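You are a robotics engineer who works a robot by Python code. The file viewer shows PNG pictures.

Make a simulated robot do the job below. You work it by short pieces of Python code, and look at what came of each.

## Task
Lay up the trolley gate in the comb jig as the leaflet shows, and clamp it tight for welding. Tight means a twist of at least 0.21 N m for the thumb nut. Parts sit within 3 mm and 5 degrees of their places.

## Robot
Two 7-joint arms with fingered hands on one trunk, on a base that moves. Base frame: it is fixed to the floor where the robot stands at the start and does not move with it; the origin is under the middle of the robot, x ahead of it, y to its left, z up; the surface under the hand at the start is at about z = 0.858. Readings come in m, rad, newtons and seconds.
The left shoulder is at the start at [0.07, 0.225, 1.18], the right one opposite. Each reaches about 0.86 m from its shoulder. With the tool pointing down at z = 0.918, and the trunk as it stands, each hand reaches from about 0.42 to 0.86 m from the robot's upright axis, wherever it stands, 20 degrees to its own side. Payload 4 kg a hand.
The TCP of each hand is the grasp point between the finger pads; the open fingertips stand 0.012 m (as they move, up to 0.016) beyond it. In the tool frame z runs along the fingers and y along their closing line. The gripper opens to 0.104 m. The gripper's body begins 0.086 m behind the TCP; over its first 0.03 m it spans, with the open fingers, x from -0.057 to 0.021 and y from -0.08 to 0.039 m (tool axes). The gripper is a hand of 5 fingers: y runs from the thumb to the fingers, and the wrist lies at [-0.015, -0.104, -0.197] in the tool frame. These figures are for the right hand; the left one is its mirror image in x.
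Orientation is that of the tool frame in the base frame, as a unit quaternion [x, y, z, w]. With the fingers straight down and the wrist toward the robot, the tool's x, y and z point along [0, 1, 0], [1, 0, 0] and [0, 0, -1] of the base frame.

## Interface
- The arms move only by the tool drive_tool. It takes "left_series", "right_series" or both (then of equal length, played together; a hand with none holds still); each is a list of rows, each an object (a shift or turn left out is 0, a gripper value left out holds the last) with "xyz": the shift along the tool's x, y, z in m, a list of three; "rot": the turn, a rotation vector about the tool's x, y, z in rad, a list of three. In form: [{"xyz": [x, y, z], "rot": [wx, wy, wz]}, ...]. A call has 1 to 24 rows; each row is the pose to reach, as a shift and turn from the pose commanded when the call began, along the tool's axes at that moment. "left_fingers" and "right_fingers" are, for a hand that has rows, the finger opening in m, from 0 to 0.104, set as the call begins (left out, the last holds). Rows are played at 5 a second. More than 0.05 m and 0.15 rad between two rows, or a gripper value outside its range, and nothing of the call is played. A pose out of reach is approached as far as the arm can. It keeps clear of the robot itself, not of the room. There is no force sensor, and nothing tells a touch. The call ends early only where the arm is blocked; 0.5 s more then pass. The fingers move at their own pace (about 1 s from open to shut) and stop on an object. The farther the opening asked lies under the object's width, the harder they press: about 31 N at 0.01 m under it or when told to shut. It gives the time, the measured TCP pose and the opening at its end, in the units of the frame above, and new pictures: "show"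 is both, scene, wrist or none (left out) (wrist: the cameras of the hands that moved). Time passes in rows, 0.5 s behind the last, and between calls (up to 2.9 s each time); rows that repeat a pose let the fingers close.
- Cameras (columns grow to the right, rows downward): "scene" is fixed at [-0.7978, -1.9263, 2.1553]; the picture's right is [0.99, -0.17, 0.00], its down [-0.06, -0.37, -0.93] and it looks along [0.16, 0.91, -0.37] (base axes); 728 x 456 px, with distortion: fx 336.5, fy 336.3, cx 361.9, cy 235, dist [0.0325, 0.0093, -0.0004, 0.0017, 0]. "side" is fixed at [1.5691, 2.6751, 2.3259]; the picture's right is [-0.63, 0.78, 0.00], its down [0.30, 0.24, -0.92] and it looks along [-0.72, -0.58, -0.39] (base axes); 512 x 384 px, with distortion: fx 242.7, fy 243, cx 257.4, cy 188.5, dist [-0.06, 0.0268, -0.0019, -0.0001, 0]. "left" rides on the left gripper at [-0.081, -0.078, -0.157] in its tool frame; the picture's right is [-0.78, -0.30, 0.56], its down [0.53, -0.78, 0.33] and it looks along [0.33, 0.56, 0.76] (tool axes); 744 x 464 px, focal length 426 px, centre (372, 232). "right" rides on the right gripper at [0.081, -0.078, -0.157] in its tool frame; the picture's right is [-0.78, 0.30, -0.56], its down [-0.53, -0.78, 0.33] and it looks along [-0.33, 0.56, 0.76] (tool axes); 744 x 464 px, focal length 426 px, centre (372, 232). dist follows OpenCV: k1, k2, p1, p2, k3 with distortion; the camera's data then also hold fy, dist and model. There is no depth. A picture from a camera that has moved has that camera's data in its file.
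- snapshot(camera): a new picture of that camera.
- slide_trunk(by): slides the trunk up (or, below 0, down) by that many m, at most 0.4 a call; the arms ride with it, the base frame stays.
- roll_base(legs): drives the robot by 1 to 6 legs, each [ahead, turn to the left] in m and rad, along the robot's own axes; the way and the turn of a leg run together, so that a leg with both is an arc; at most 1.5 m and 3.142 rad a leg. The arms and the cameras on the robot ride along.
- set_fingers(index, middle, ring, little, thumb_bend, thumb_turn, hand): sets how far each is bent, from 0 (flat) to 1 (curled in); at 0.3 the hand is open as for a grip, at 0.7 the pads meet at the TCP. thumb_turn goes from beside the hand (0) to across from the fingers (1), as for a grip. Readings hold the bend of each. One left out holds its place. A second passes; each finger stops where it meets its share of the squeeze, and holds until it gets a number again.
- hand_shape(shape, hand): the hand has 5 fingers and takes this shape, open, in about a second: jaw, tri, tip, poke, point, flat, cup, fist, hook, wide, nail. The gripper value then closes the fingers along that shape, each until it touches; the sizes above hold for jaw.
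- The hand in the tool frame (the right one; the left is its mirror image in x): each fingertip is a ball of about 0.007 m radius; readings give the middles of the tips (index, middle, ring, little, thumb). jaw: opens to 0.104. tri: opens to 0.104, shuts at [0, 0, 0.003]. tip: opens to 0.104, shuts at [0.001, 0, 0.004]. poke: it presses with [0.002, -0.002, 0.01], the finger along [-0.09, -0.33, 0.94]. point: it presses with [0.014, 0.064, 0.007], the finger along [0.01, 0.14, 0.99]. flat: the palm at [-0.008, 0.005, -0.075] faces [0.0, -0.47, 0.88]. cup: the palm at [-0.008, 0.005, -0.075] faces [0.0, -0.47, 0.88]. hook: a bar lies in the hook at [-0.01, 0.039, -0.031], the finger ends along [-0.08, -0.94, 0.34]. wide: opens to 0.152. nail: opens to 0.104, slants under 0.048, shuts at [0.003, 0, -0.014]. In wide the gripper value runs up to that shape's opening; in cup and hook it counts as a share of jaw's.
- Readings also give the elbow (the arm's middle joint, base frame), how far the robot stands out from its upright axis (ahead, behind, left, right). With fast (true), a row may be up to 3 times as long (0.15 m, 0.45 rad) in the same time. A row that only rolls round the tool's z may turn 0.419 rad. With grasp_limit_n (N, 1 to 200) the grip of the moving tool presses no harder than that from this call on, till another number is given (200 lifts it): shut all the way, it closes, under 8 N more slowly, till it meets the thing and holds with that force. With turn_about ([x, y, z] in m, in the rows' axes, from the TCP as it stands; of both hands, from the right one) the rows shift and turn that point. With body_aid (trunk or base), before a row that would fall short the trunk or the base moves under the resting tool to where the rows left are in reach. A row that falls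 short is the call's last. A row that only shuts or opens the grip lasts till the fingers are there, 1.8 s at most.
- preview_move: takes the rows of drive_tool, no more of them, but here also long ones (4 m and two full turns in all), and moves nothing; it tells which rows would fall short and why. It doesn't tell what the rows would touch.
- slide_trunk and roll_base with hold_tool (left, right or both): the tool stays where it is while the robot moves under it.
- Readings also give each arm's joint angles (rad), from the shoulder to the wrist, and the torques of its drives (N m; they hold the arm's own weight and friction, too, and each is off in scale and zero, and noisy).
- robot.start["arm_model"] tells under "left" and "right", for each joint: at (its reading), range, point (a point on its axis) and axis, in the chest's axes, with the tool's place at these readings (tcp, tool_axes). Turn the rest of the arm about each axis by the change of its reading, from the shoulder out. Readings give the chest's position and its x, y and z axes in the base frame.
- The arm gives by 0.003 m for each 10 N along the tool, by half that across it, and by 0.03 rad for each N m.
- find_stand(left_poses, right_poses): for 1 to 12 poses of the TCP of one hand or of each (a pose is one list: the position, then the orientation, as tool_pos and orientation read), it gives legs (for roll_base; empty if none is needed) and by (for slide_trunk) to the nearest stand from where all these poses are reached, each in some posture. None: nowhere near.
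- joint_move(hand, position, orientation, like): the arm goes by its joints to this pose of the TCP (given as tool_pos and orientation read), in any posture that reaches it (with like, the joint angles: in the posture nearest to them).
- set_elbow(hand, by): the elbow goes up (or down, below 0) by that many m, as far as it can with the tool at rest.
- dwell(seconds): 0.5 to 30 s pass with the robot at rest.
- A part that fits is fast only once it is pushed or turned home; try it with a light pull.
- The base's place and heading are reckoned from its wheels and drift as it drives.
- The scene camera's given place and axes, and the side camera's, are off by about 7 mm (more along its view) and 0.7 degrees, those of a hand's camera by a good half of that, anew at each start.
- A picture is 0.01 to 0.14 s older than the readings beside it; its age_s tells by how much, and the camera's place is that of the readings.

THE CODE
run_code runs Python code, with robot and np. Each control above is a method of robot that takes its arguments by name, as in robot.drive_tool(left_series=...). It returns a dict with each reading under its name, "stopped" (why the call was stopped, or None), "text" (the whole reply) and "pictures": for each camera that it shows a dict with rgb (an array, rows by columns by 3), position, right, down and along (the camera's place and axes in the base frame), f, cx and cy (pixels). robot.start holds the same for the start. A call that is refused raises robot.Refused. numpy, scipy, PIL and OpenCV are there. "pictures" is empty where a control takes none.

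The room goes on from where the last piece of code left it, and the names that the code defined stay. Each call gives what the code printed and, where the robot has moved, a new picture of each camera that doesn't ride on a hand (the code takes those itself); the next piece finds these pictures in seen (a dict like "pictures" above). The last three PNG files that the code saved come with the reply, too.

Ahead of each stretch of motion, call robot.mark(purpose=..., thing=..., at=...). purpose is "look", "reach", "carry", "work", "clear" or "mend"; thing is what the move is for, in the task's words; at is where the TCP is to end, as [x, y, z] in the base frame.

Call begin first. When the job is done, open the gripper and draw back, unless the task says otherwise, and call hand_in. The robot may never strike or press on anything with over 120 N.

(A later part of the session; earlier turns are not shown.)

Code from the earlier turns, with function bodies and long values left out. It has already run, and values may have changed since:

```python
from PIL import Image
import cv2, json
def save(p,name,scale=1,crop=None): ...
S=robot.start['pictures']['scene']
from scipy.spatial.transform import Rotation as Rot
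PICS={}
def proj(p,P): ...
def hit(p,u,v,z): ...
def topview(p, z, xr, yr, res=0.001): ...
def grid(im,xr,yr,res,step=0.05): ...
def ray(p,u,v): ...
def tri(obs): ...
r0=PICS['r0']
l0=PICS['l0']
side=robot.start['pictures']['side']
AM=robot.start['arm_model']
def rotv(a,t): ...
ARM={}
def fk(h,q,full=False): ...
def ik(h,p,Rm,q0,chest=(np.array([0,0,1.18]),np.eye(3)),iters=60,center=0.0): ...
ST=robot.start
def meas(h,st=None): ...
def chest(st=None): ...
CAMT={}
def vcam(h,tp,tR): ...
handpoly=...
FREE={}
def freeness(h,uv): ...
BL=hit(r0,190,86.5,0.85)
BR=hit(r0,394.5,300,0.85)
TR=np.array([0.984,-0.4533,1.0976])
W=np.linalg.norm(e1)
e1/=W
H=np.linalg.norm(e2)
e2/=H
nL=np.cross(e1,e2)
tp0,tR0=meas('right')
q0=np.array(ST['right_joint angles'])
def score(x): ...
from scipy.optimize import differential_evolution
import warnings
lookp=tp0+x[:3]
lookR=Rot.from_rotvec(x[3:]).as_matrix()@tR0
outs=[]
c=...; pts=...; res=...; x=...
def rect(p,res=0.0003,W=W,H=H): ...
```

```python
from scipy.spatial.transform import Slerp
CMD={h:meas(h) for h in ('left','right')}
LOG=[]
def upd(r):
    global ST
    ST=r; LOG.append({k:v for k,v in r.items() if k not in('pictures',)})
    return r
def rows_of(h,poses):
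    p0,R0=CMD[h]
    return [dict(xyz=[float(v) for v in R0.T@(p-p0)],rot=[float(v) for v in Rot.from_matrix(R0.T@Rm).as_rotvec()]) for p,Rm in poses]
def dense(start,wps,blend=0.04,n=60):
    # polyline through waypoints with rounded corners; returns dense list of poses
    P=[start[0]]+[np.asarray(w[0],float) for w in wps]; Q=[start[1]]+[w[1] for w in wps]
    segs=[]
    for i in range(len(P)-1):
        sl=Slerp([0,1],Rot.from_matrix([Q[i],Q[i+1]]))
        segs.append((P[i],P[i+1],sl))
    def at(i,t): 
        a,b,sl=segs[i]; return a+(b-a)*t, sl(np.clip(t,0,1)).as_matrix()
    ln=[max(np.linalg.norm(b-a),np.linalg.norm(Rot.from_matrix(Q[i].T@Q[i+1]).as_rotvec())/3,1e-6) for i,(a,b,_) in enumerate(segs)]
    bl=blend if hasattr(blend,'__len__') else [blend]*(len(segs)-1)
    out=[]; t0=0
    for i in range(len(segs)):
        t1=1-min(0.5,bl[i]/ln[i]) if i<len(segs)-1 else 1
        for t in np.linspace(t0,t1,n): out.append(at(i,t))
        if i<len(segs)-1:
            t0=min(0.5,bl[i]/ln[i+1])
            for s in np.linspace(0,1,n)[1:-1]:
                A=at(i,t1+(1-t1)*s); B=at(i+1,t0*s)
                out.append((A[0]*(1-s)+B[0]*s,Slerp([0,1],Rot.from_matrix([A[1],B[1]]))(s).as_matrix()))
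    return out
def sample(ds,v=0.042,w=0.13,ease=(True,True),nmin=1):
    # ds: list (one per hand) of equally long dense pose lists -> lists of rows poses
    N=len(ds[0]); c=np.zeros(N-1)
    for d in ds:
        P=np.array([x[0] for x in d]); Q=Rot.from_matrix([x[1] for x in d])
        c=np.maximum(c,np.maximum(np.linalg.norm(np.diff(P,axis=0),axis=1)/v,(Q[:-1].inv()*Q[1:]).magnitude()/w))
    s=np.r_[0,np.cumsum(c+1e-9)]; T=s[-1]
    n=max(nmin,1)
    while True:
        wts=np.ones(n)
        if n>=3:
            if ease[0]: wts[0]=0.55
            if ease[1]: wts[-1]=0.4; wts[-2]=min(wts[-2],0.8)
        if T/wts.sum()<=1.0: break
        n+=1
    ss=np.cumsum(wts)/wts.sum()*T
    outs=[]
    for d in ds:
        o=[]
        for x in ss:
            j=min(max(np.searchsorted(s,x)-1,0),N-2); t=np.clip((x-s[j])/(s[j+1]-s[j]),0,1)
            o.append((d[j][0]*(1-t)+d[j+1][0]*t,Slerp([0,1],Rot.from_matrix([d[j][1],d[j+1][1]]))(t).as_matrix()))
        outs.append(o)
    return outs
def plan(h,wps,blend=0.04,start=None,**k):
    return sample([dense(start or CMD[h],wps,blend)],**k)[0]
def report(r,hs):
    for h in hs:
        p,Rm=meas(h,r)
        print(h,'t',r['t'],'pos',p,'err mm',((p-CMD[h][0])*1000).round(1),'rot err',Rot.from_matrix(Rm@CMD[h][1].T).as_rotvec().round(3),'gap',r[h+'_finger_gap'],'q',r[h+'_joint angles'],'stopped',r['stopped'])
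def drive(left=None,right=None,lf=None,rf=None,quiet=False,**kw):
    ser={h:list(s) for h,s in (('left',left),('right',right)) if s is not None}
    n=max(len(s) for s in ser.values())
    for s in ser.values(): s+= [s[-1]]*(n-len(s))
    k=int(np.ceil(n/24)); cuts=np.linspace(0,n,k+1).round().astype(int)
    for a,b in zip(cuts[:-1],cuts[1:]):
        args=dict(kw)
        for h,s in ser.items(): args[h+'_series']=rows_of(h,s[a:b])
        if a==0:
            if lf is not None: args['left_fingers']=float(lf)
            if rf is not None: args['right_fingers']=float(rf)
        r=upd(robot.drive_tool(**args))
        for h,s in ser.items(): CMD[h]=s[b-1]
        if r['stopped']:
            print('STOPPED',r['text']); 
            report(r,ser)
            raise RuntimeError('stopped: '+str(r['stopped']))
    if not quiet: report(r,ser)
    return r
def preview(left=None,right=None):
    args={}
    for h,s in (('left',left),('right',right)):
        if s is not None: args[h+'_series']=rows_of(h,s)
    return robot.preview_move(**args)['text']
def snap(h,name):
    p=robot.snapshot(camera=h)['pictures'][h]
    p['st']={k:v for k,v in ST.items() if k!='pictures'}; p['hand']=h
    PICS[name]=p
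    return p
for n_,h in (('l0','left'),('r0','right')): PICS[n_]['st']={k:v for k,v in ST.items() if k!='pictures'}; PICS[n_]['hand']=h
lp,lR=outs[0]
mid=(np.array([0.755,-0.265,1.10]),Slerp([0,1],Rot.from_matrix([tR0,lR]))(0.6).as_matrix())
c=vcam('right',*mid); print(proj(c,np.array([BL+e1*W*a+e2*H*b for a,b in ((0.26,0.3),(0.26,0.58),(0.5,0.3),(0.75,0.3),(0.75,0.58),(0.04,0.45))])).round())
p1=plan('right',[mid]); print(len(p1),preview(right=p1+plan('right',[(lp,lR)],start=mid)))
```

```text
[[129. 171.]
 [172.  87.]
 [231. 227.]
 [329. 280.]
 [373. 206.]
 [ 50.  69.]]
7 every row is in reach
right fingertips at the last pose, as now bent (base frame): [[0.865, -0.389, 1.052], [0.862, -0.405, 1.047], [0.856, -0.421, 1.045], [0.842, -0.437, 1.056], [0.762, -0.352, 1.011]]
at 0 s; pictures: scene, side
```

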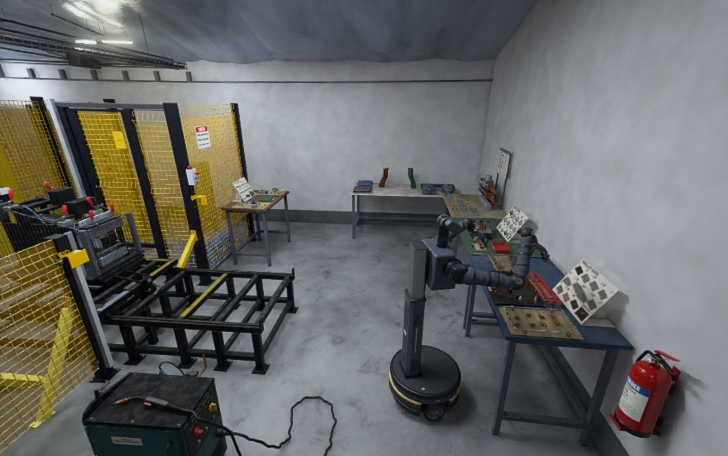

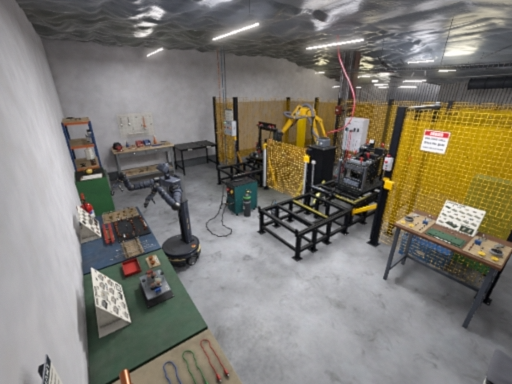

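```python
robot.mark(purpose='look',thing='leaflet',at=[float(v) for v in lp])
drive(right=plan('right',[mid],ease=(True,False)))
r1=snap('right','r1')
drive(right=plan('right',[(lp,lR)],ease=(False,True)))
r2=snap('right','r2')
Image.fromarray(rect(r1)).save('a.png'); Image.fromarray(rect(r2,0.00025)[:,700:]).save('b.png'); save(r2,'c.png',2)
print(ST['text'])
```

```text
right t 1.9 pos [ 0.7544 -0.2663  1.0977] err mm [-0.6 -1.3 -2.3] rot err [ 0.001 -0.003 -0.004] gap 0.1036 q [1.255, 0.541, -0.693, 1.265, 0.644, -1.302, 0.651] stopped None
right t 3.3 pos [ 0.8115 -0.3743  1.0306] err mm [-1.7 -0.4 -2.2] rot err [0.002 0.002 0.004] gap 0.1036 q [1.134, 0.578, -0.593, 0.976, 0.627, -0.859, 0.585] stopped None
t: 3.3
left_tool_pos: [0.4472, 0.2434, 1.128]
left_orientation: [0.707, 0.707, 0.0, 0.0]
left_finger_gap: 0.1035
left_shape: jaw
left_bend: [0.3, 0.3, 0.3, 0.3, 0.3, 0.97]
left_fingertips: [[-0.0062, 0.0577, 0.003], [0.0115, 0.0592, 0.004], [0.0279, 0.0598, -0.0006], [0.0424, 0.0569, -0.0194], [0.0, -0.0588, 0.0019]]
left_joint angles: [1.187, 0.908, -0.525, 2.262, 1.189, -2.004, 0.953]
left_joint torques: [12.6, 2.37, 4.71, -0.56, -0.72, 0.39, 0.06]
left_elbow: [0.2718, 0.4774, 1.1173]
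right_tool_pos: [0.8115, -0.3743, 1.0306]
right_orientation: [0.791, 0.563, 0.234, 0.053]
right_finger_gap: 0.1036
right_shape: jaw
right_bend: [0.3, 0.3, 0.3, 0.3, 0.3, 0.97]
right_fingertips: [[0.0062, 0.0579, 0.0034], [-0.0115, 0.0592, 0.0046], [-0.0286, 0.059, 0.0005], [-0.0436, 0.0569, -0.0193], [-0.0001, -0.0587, 0.0027]]
right_joint angles: [1.134, 0.578, -0.593, 0.976, 0.627, -0.859, 0.585]
right_joint torques: [20.97, 5.17, 4.11, 4.16, -0.14, 0.94, -0.31]
right_elbow: [0.3322, -0.3969, 1.0791]
right joints allow a turn about the tool's z of: [1.047, -0.873]
trunk travel left (down, up): [-0.675, 0.265]
robot x, y, heading: [-0.0029, -0.0027, 0.001]
stands out: [0.876, 0.27, 0.558, 0.473]
chest position: [-0.0002, -0.0006, 1.1817]
chest axes: [[1.0, 0.0, -0.0002], [0.0, 1.0, 0.0], [0.0002, 0.0, 1.0]]
at 3 s; pictures: scene, side, a.png, b.png, c.png
```

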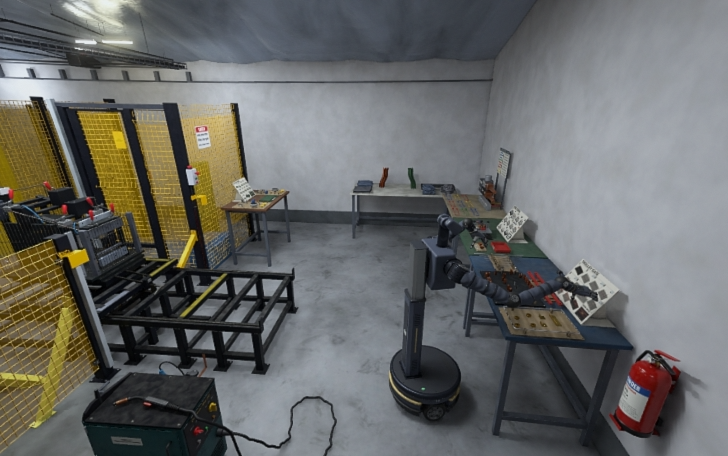

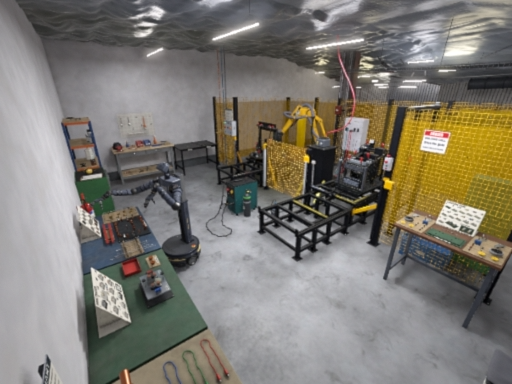

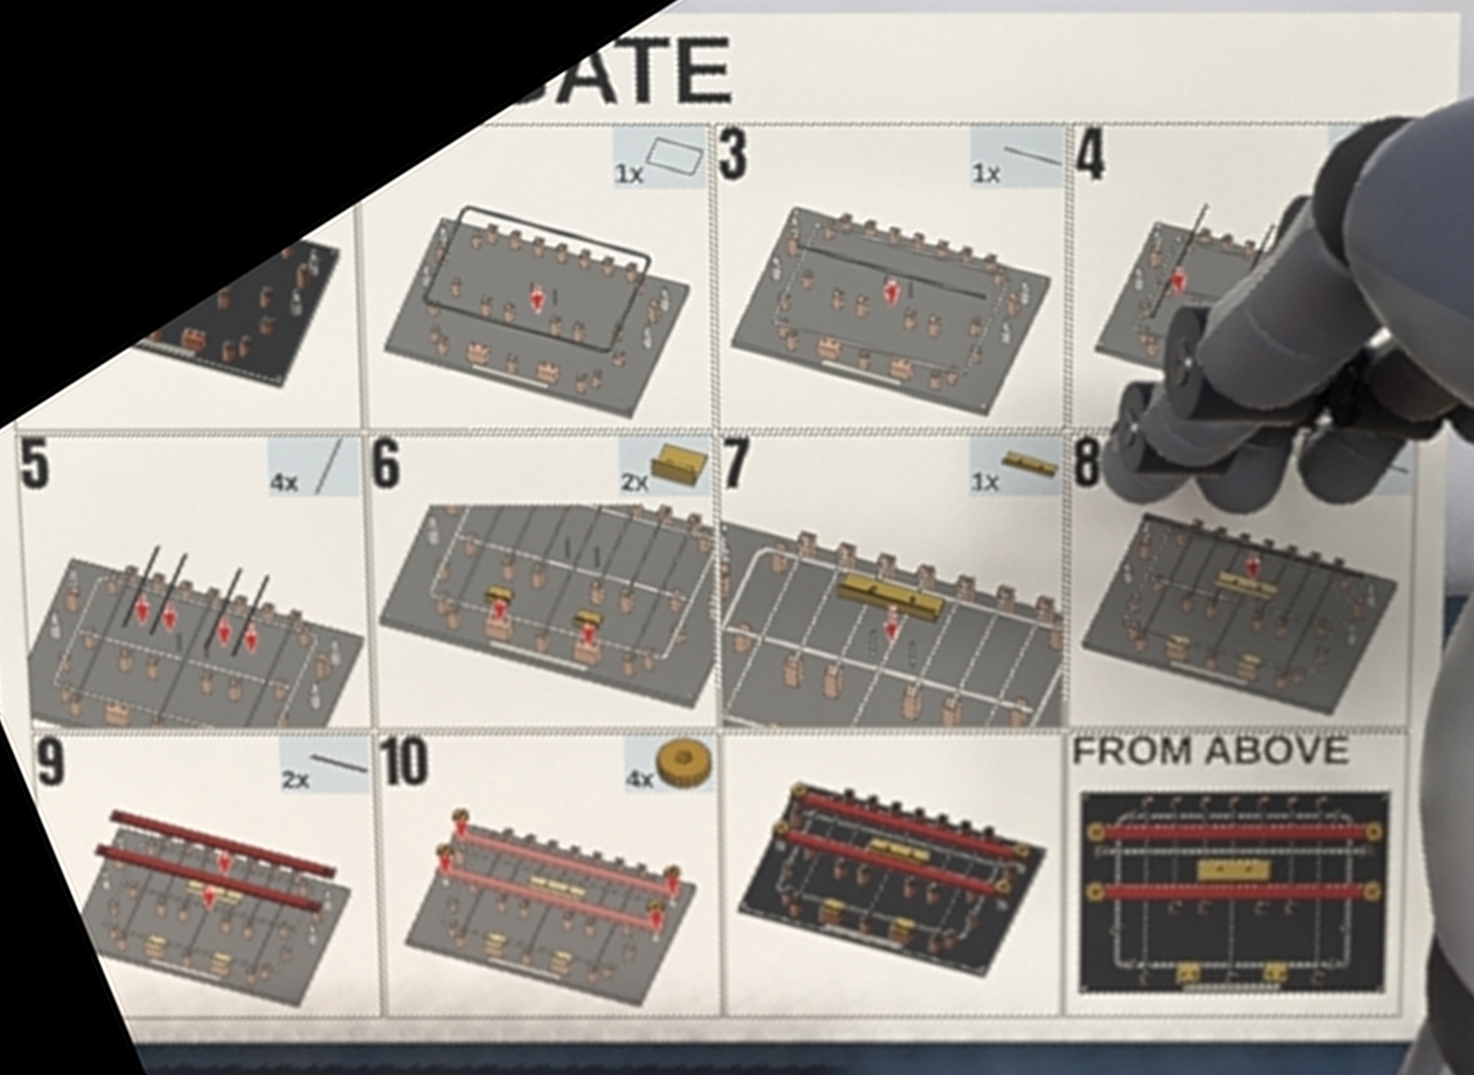

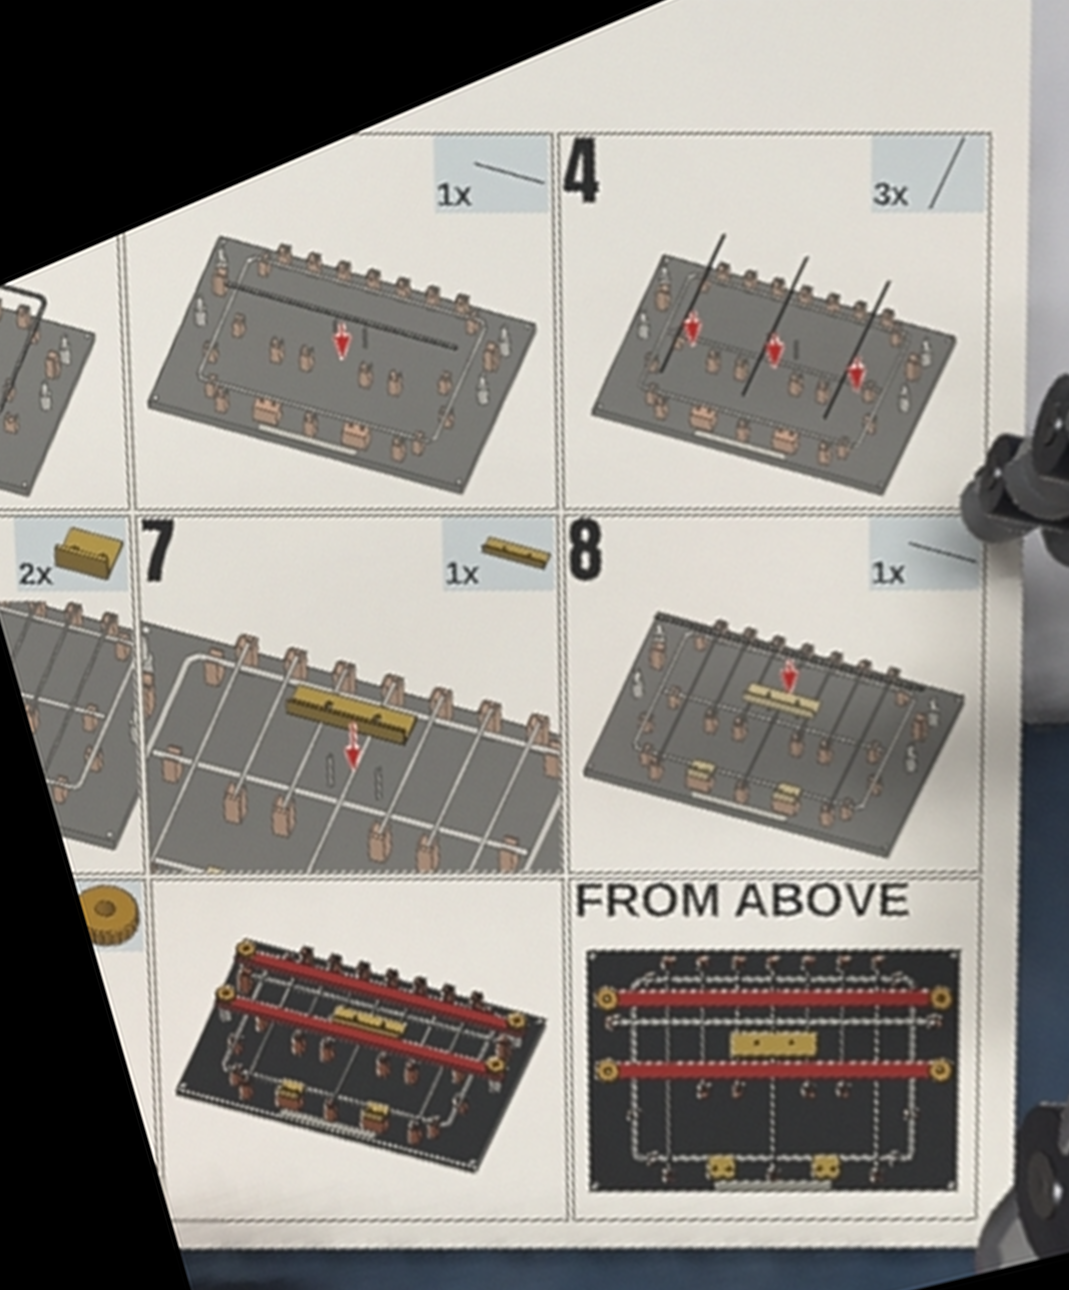

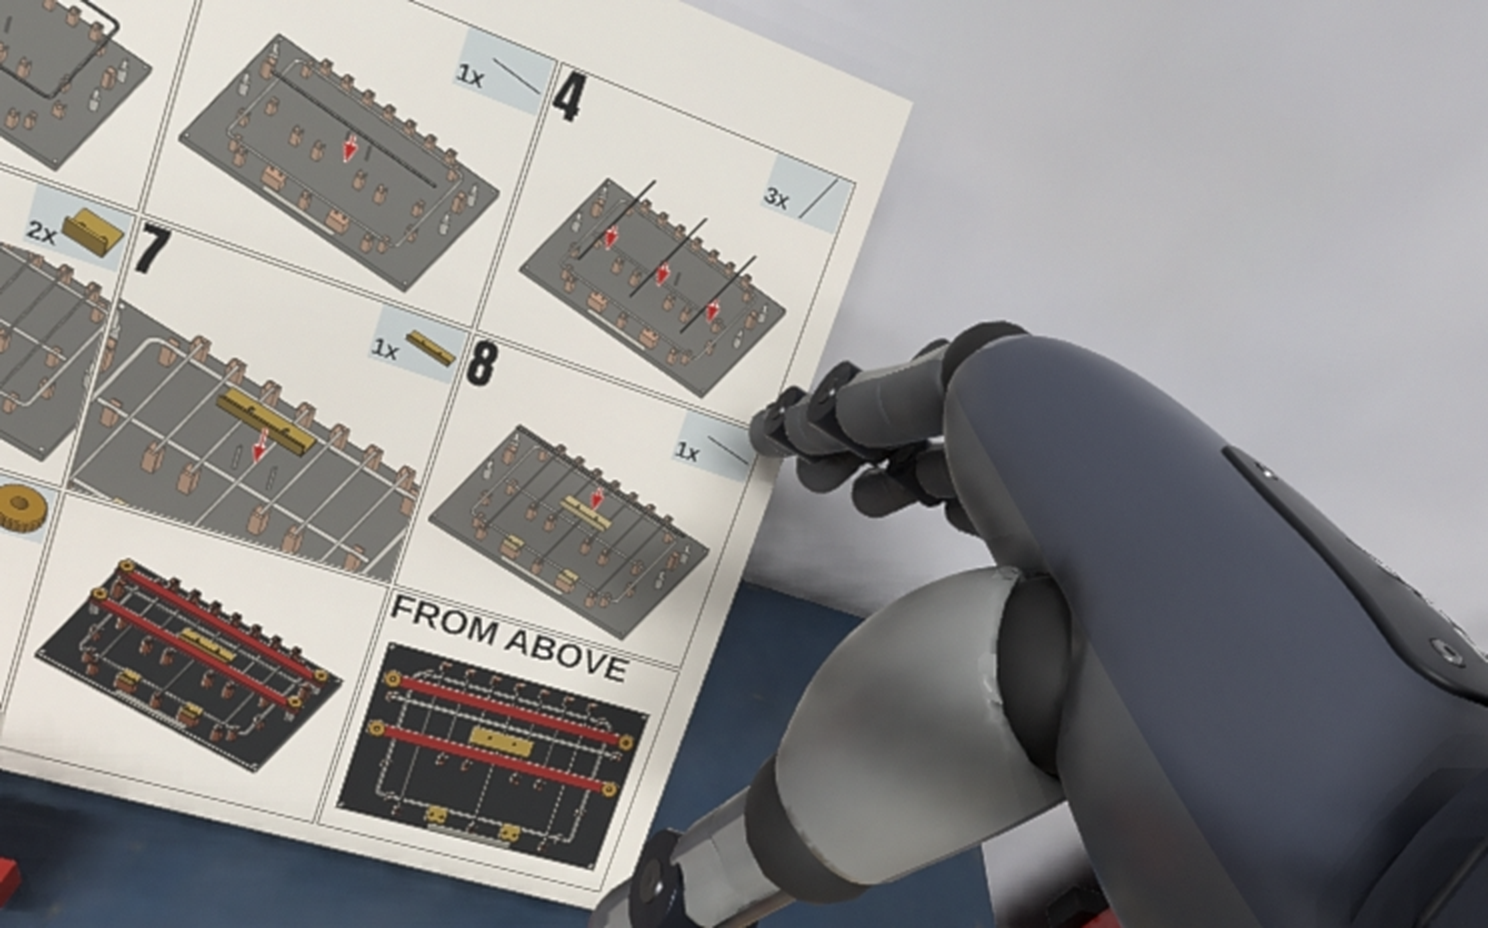

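```python
def zoom(p,box,s,name=None,marks=None,gamma=1.0,step=20,lines=None):
    x0,y0,x1,y1=[int(round(b)) for b in box]
    src=np.asarray(p['rgb']).astype(np.float32)
    M=np.array([[s,0,-x0*s],[0,s,-y0*s]],float)   # pixel centre u -> (u-x0)*s
    im=cv2.warpAffine(src,M,(int((x1-x0)*s),int((y1-y0)*s)),flags=cv2.INTER_CUBIC)
    im=(np.clip(im/255,0,1)**gamma*255).astype(np.uint8).copy()
    if step:
        for u in range(-(-x0//step)*step,x1,step):
            c=int((u-x0)*s); cv2.line(im,(c,0),(c,8),(255,255,0),1); cv2.putText(im,str(u),(c-12,20),0,0.4,(255,255,0),1)
        for v in range(-(-y0//step)*step,y1,step):
            c=int((v-y0)*s); cv2.line(im,(0,c),(8,c),(255,255,0),1); cv2.putText(im,str(v),(10,c+4),0,0.4,(255,255,0),1)
    if marks is not None:
        for m in marks:
            if abs(m[0])<1e4 and abs(m[1])<1e4: cv2.circle(im,(int(round((m[0]-x0)*s*16)),int(round((m[1]-y0)*s*16))),2*16,(0,255,0),-1,cv2.LINE_AA,4)
    if lines is not None:
        for ln in lines:
            col=(0,255,0)
            if isinstance(ln,tuple): ln,col=ln
            q=np.clip((np.asarray(ln)-[x0,y0])*s,-3e4,3e4)
            cv2.polylines(im,[np.round(q*16).astype(np.int32)],False,col,1,cv2.LINE_AA,4)
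    if name: Image.fromarray(im).save(name)
    return im
zoom(l0,(350,0,620,200),6,'a.png',gamma=0.75)
zoom(l0,(390,150,744,340),4.5,'b.png',gamma=0.75)
zoom(r0,(0,170,290,440),5,'c.png',gamma=0.75);
```

```text
at 3 s; pictures: a.png, b.png, c.png
```

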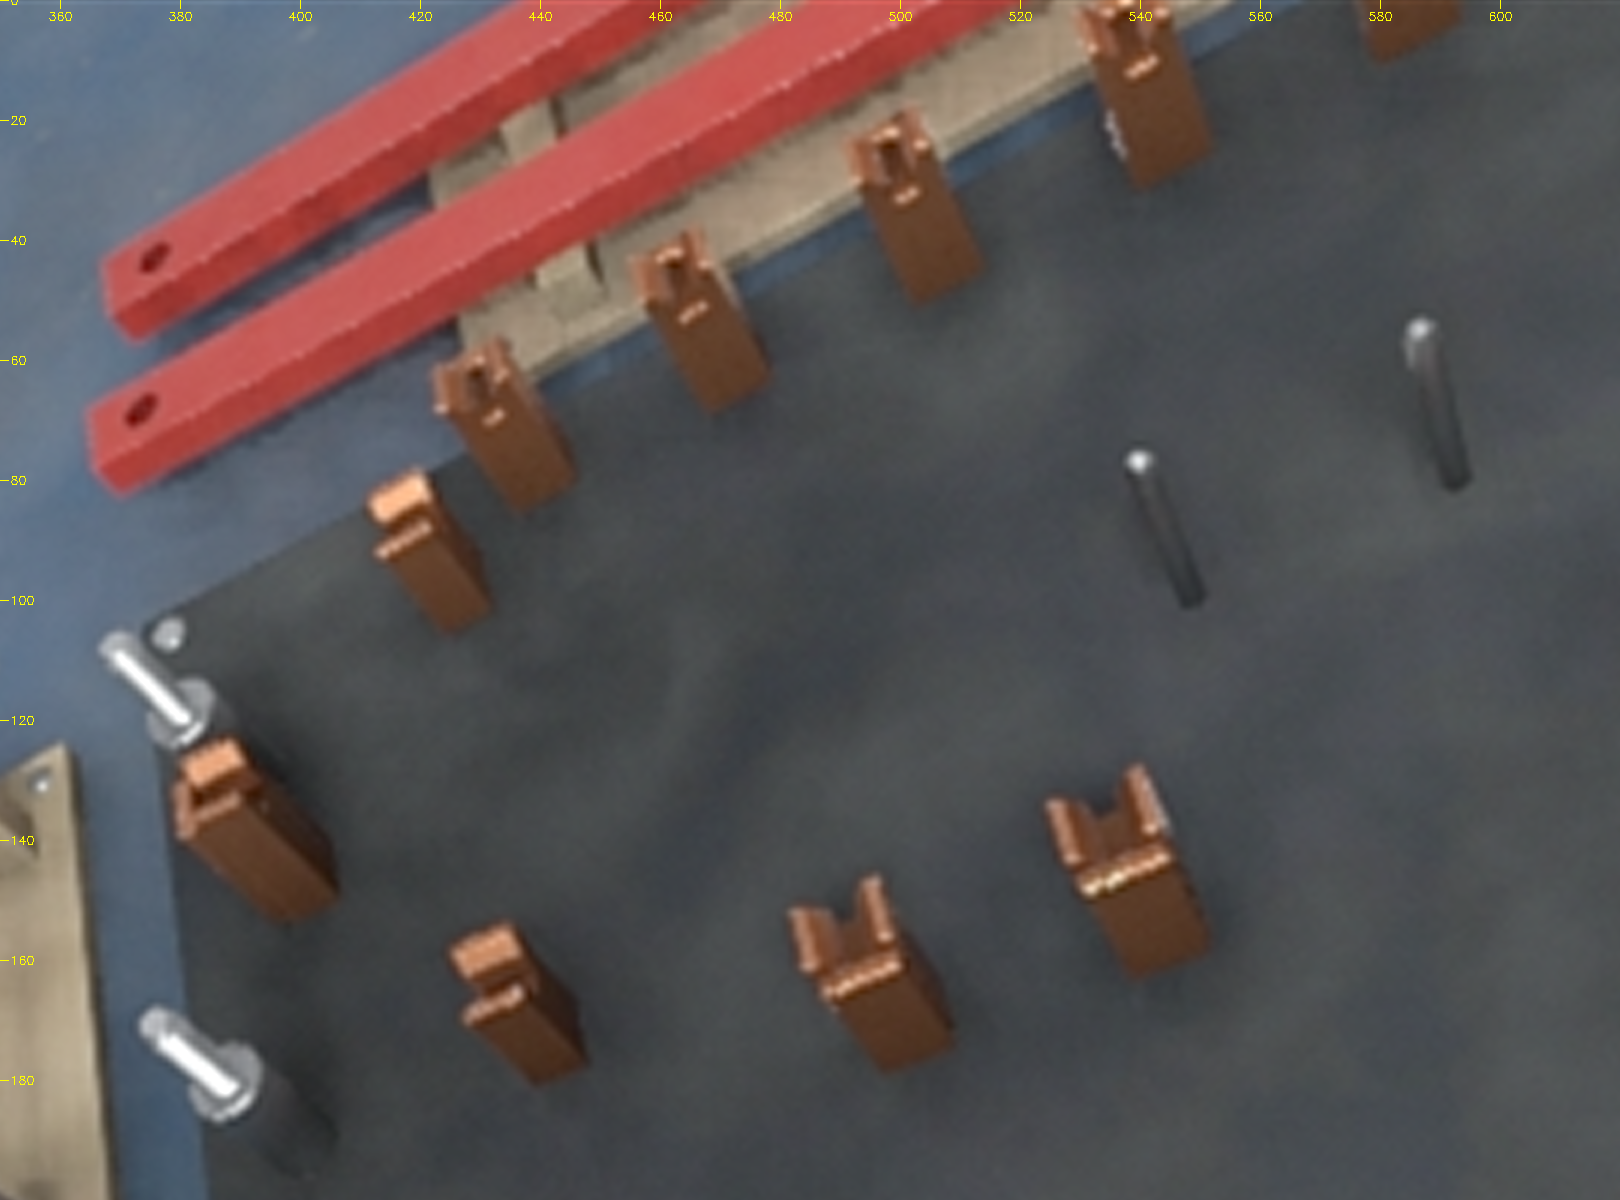

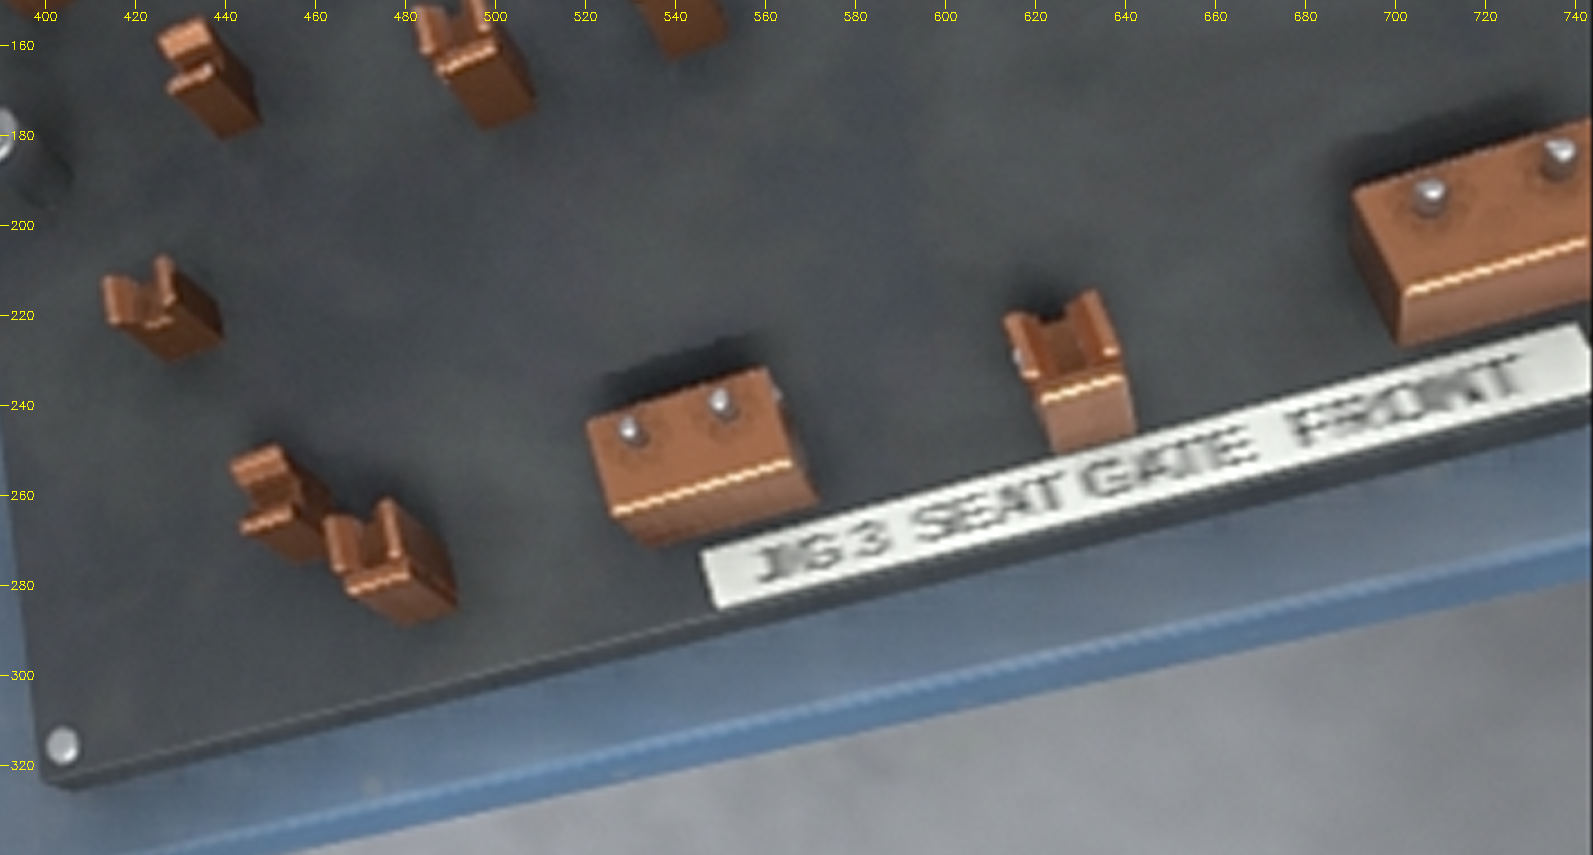

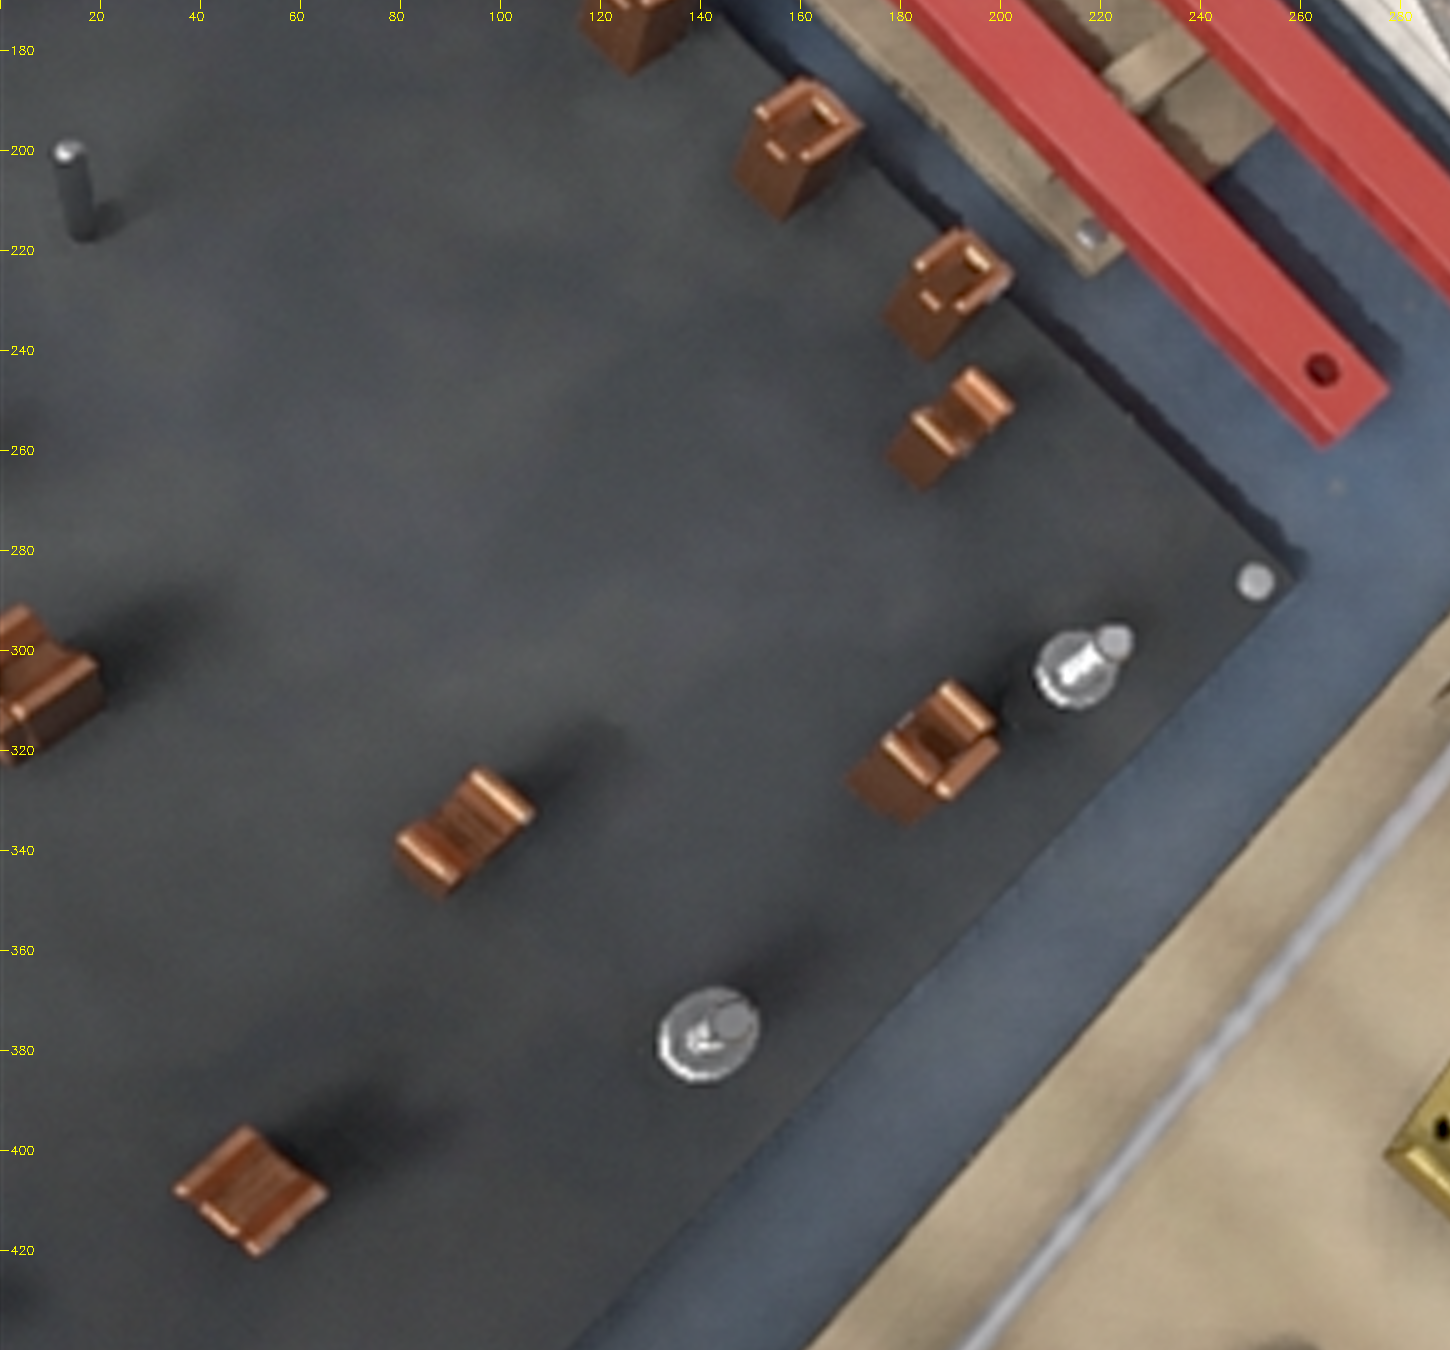

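```python
def rectbox(p,a0,a1,b0,b1,res):
    A,B=np.meshgrid(np.arange(a0,a1,res),np.arange(b1,b0,-res))
    uv=proj(p,BL+A[...,None]*e1+B[...,None]*e2).astype(np.float32)
    return cv2.remap(np.asarray(p['rgb']).astype(np.uint8),uv[...,0],uv[...,1],cv2.INTER_LANCZOS4)
# homography of the "from above" plate straight from r2
src=np.array([[389,643],[648,714],[592,869],[336,808]],np.float32)/2-0.25
dst=np.array([[50,50],[1550,50],[1550,1020],[50,1020]],np.float32)
Hh=cv2.getPerspectiveTransform(src.astype(np.float32),dst)
Image.fromarray(cv2.warpPerspective(np.asarray(r2['rgb']).astype(np.uint8),Hh,(1600,1070),flags=cv2.INTER_LANCZOS4)).save('a.png')
zoom(r0,(130,250,430,464),5,'b.png',gamma=0.85)
zoom(l0,(200,100,400,310),6,'c.png',gamma=0.85);
```

```text
at 3 s; pictures: a.png, b.png, c.png
```

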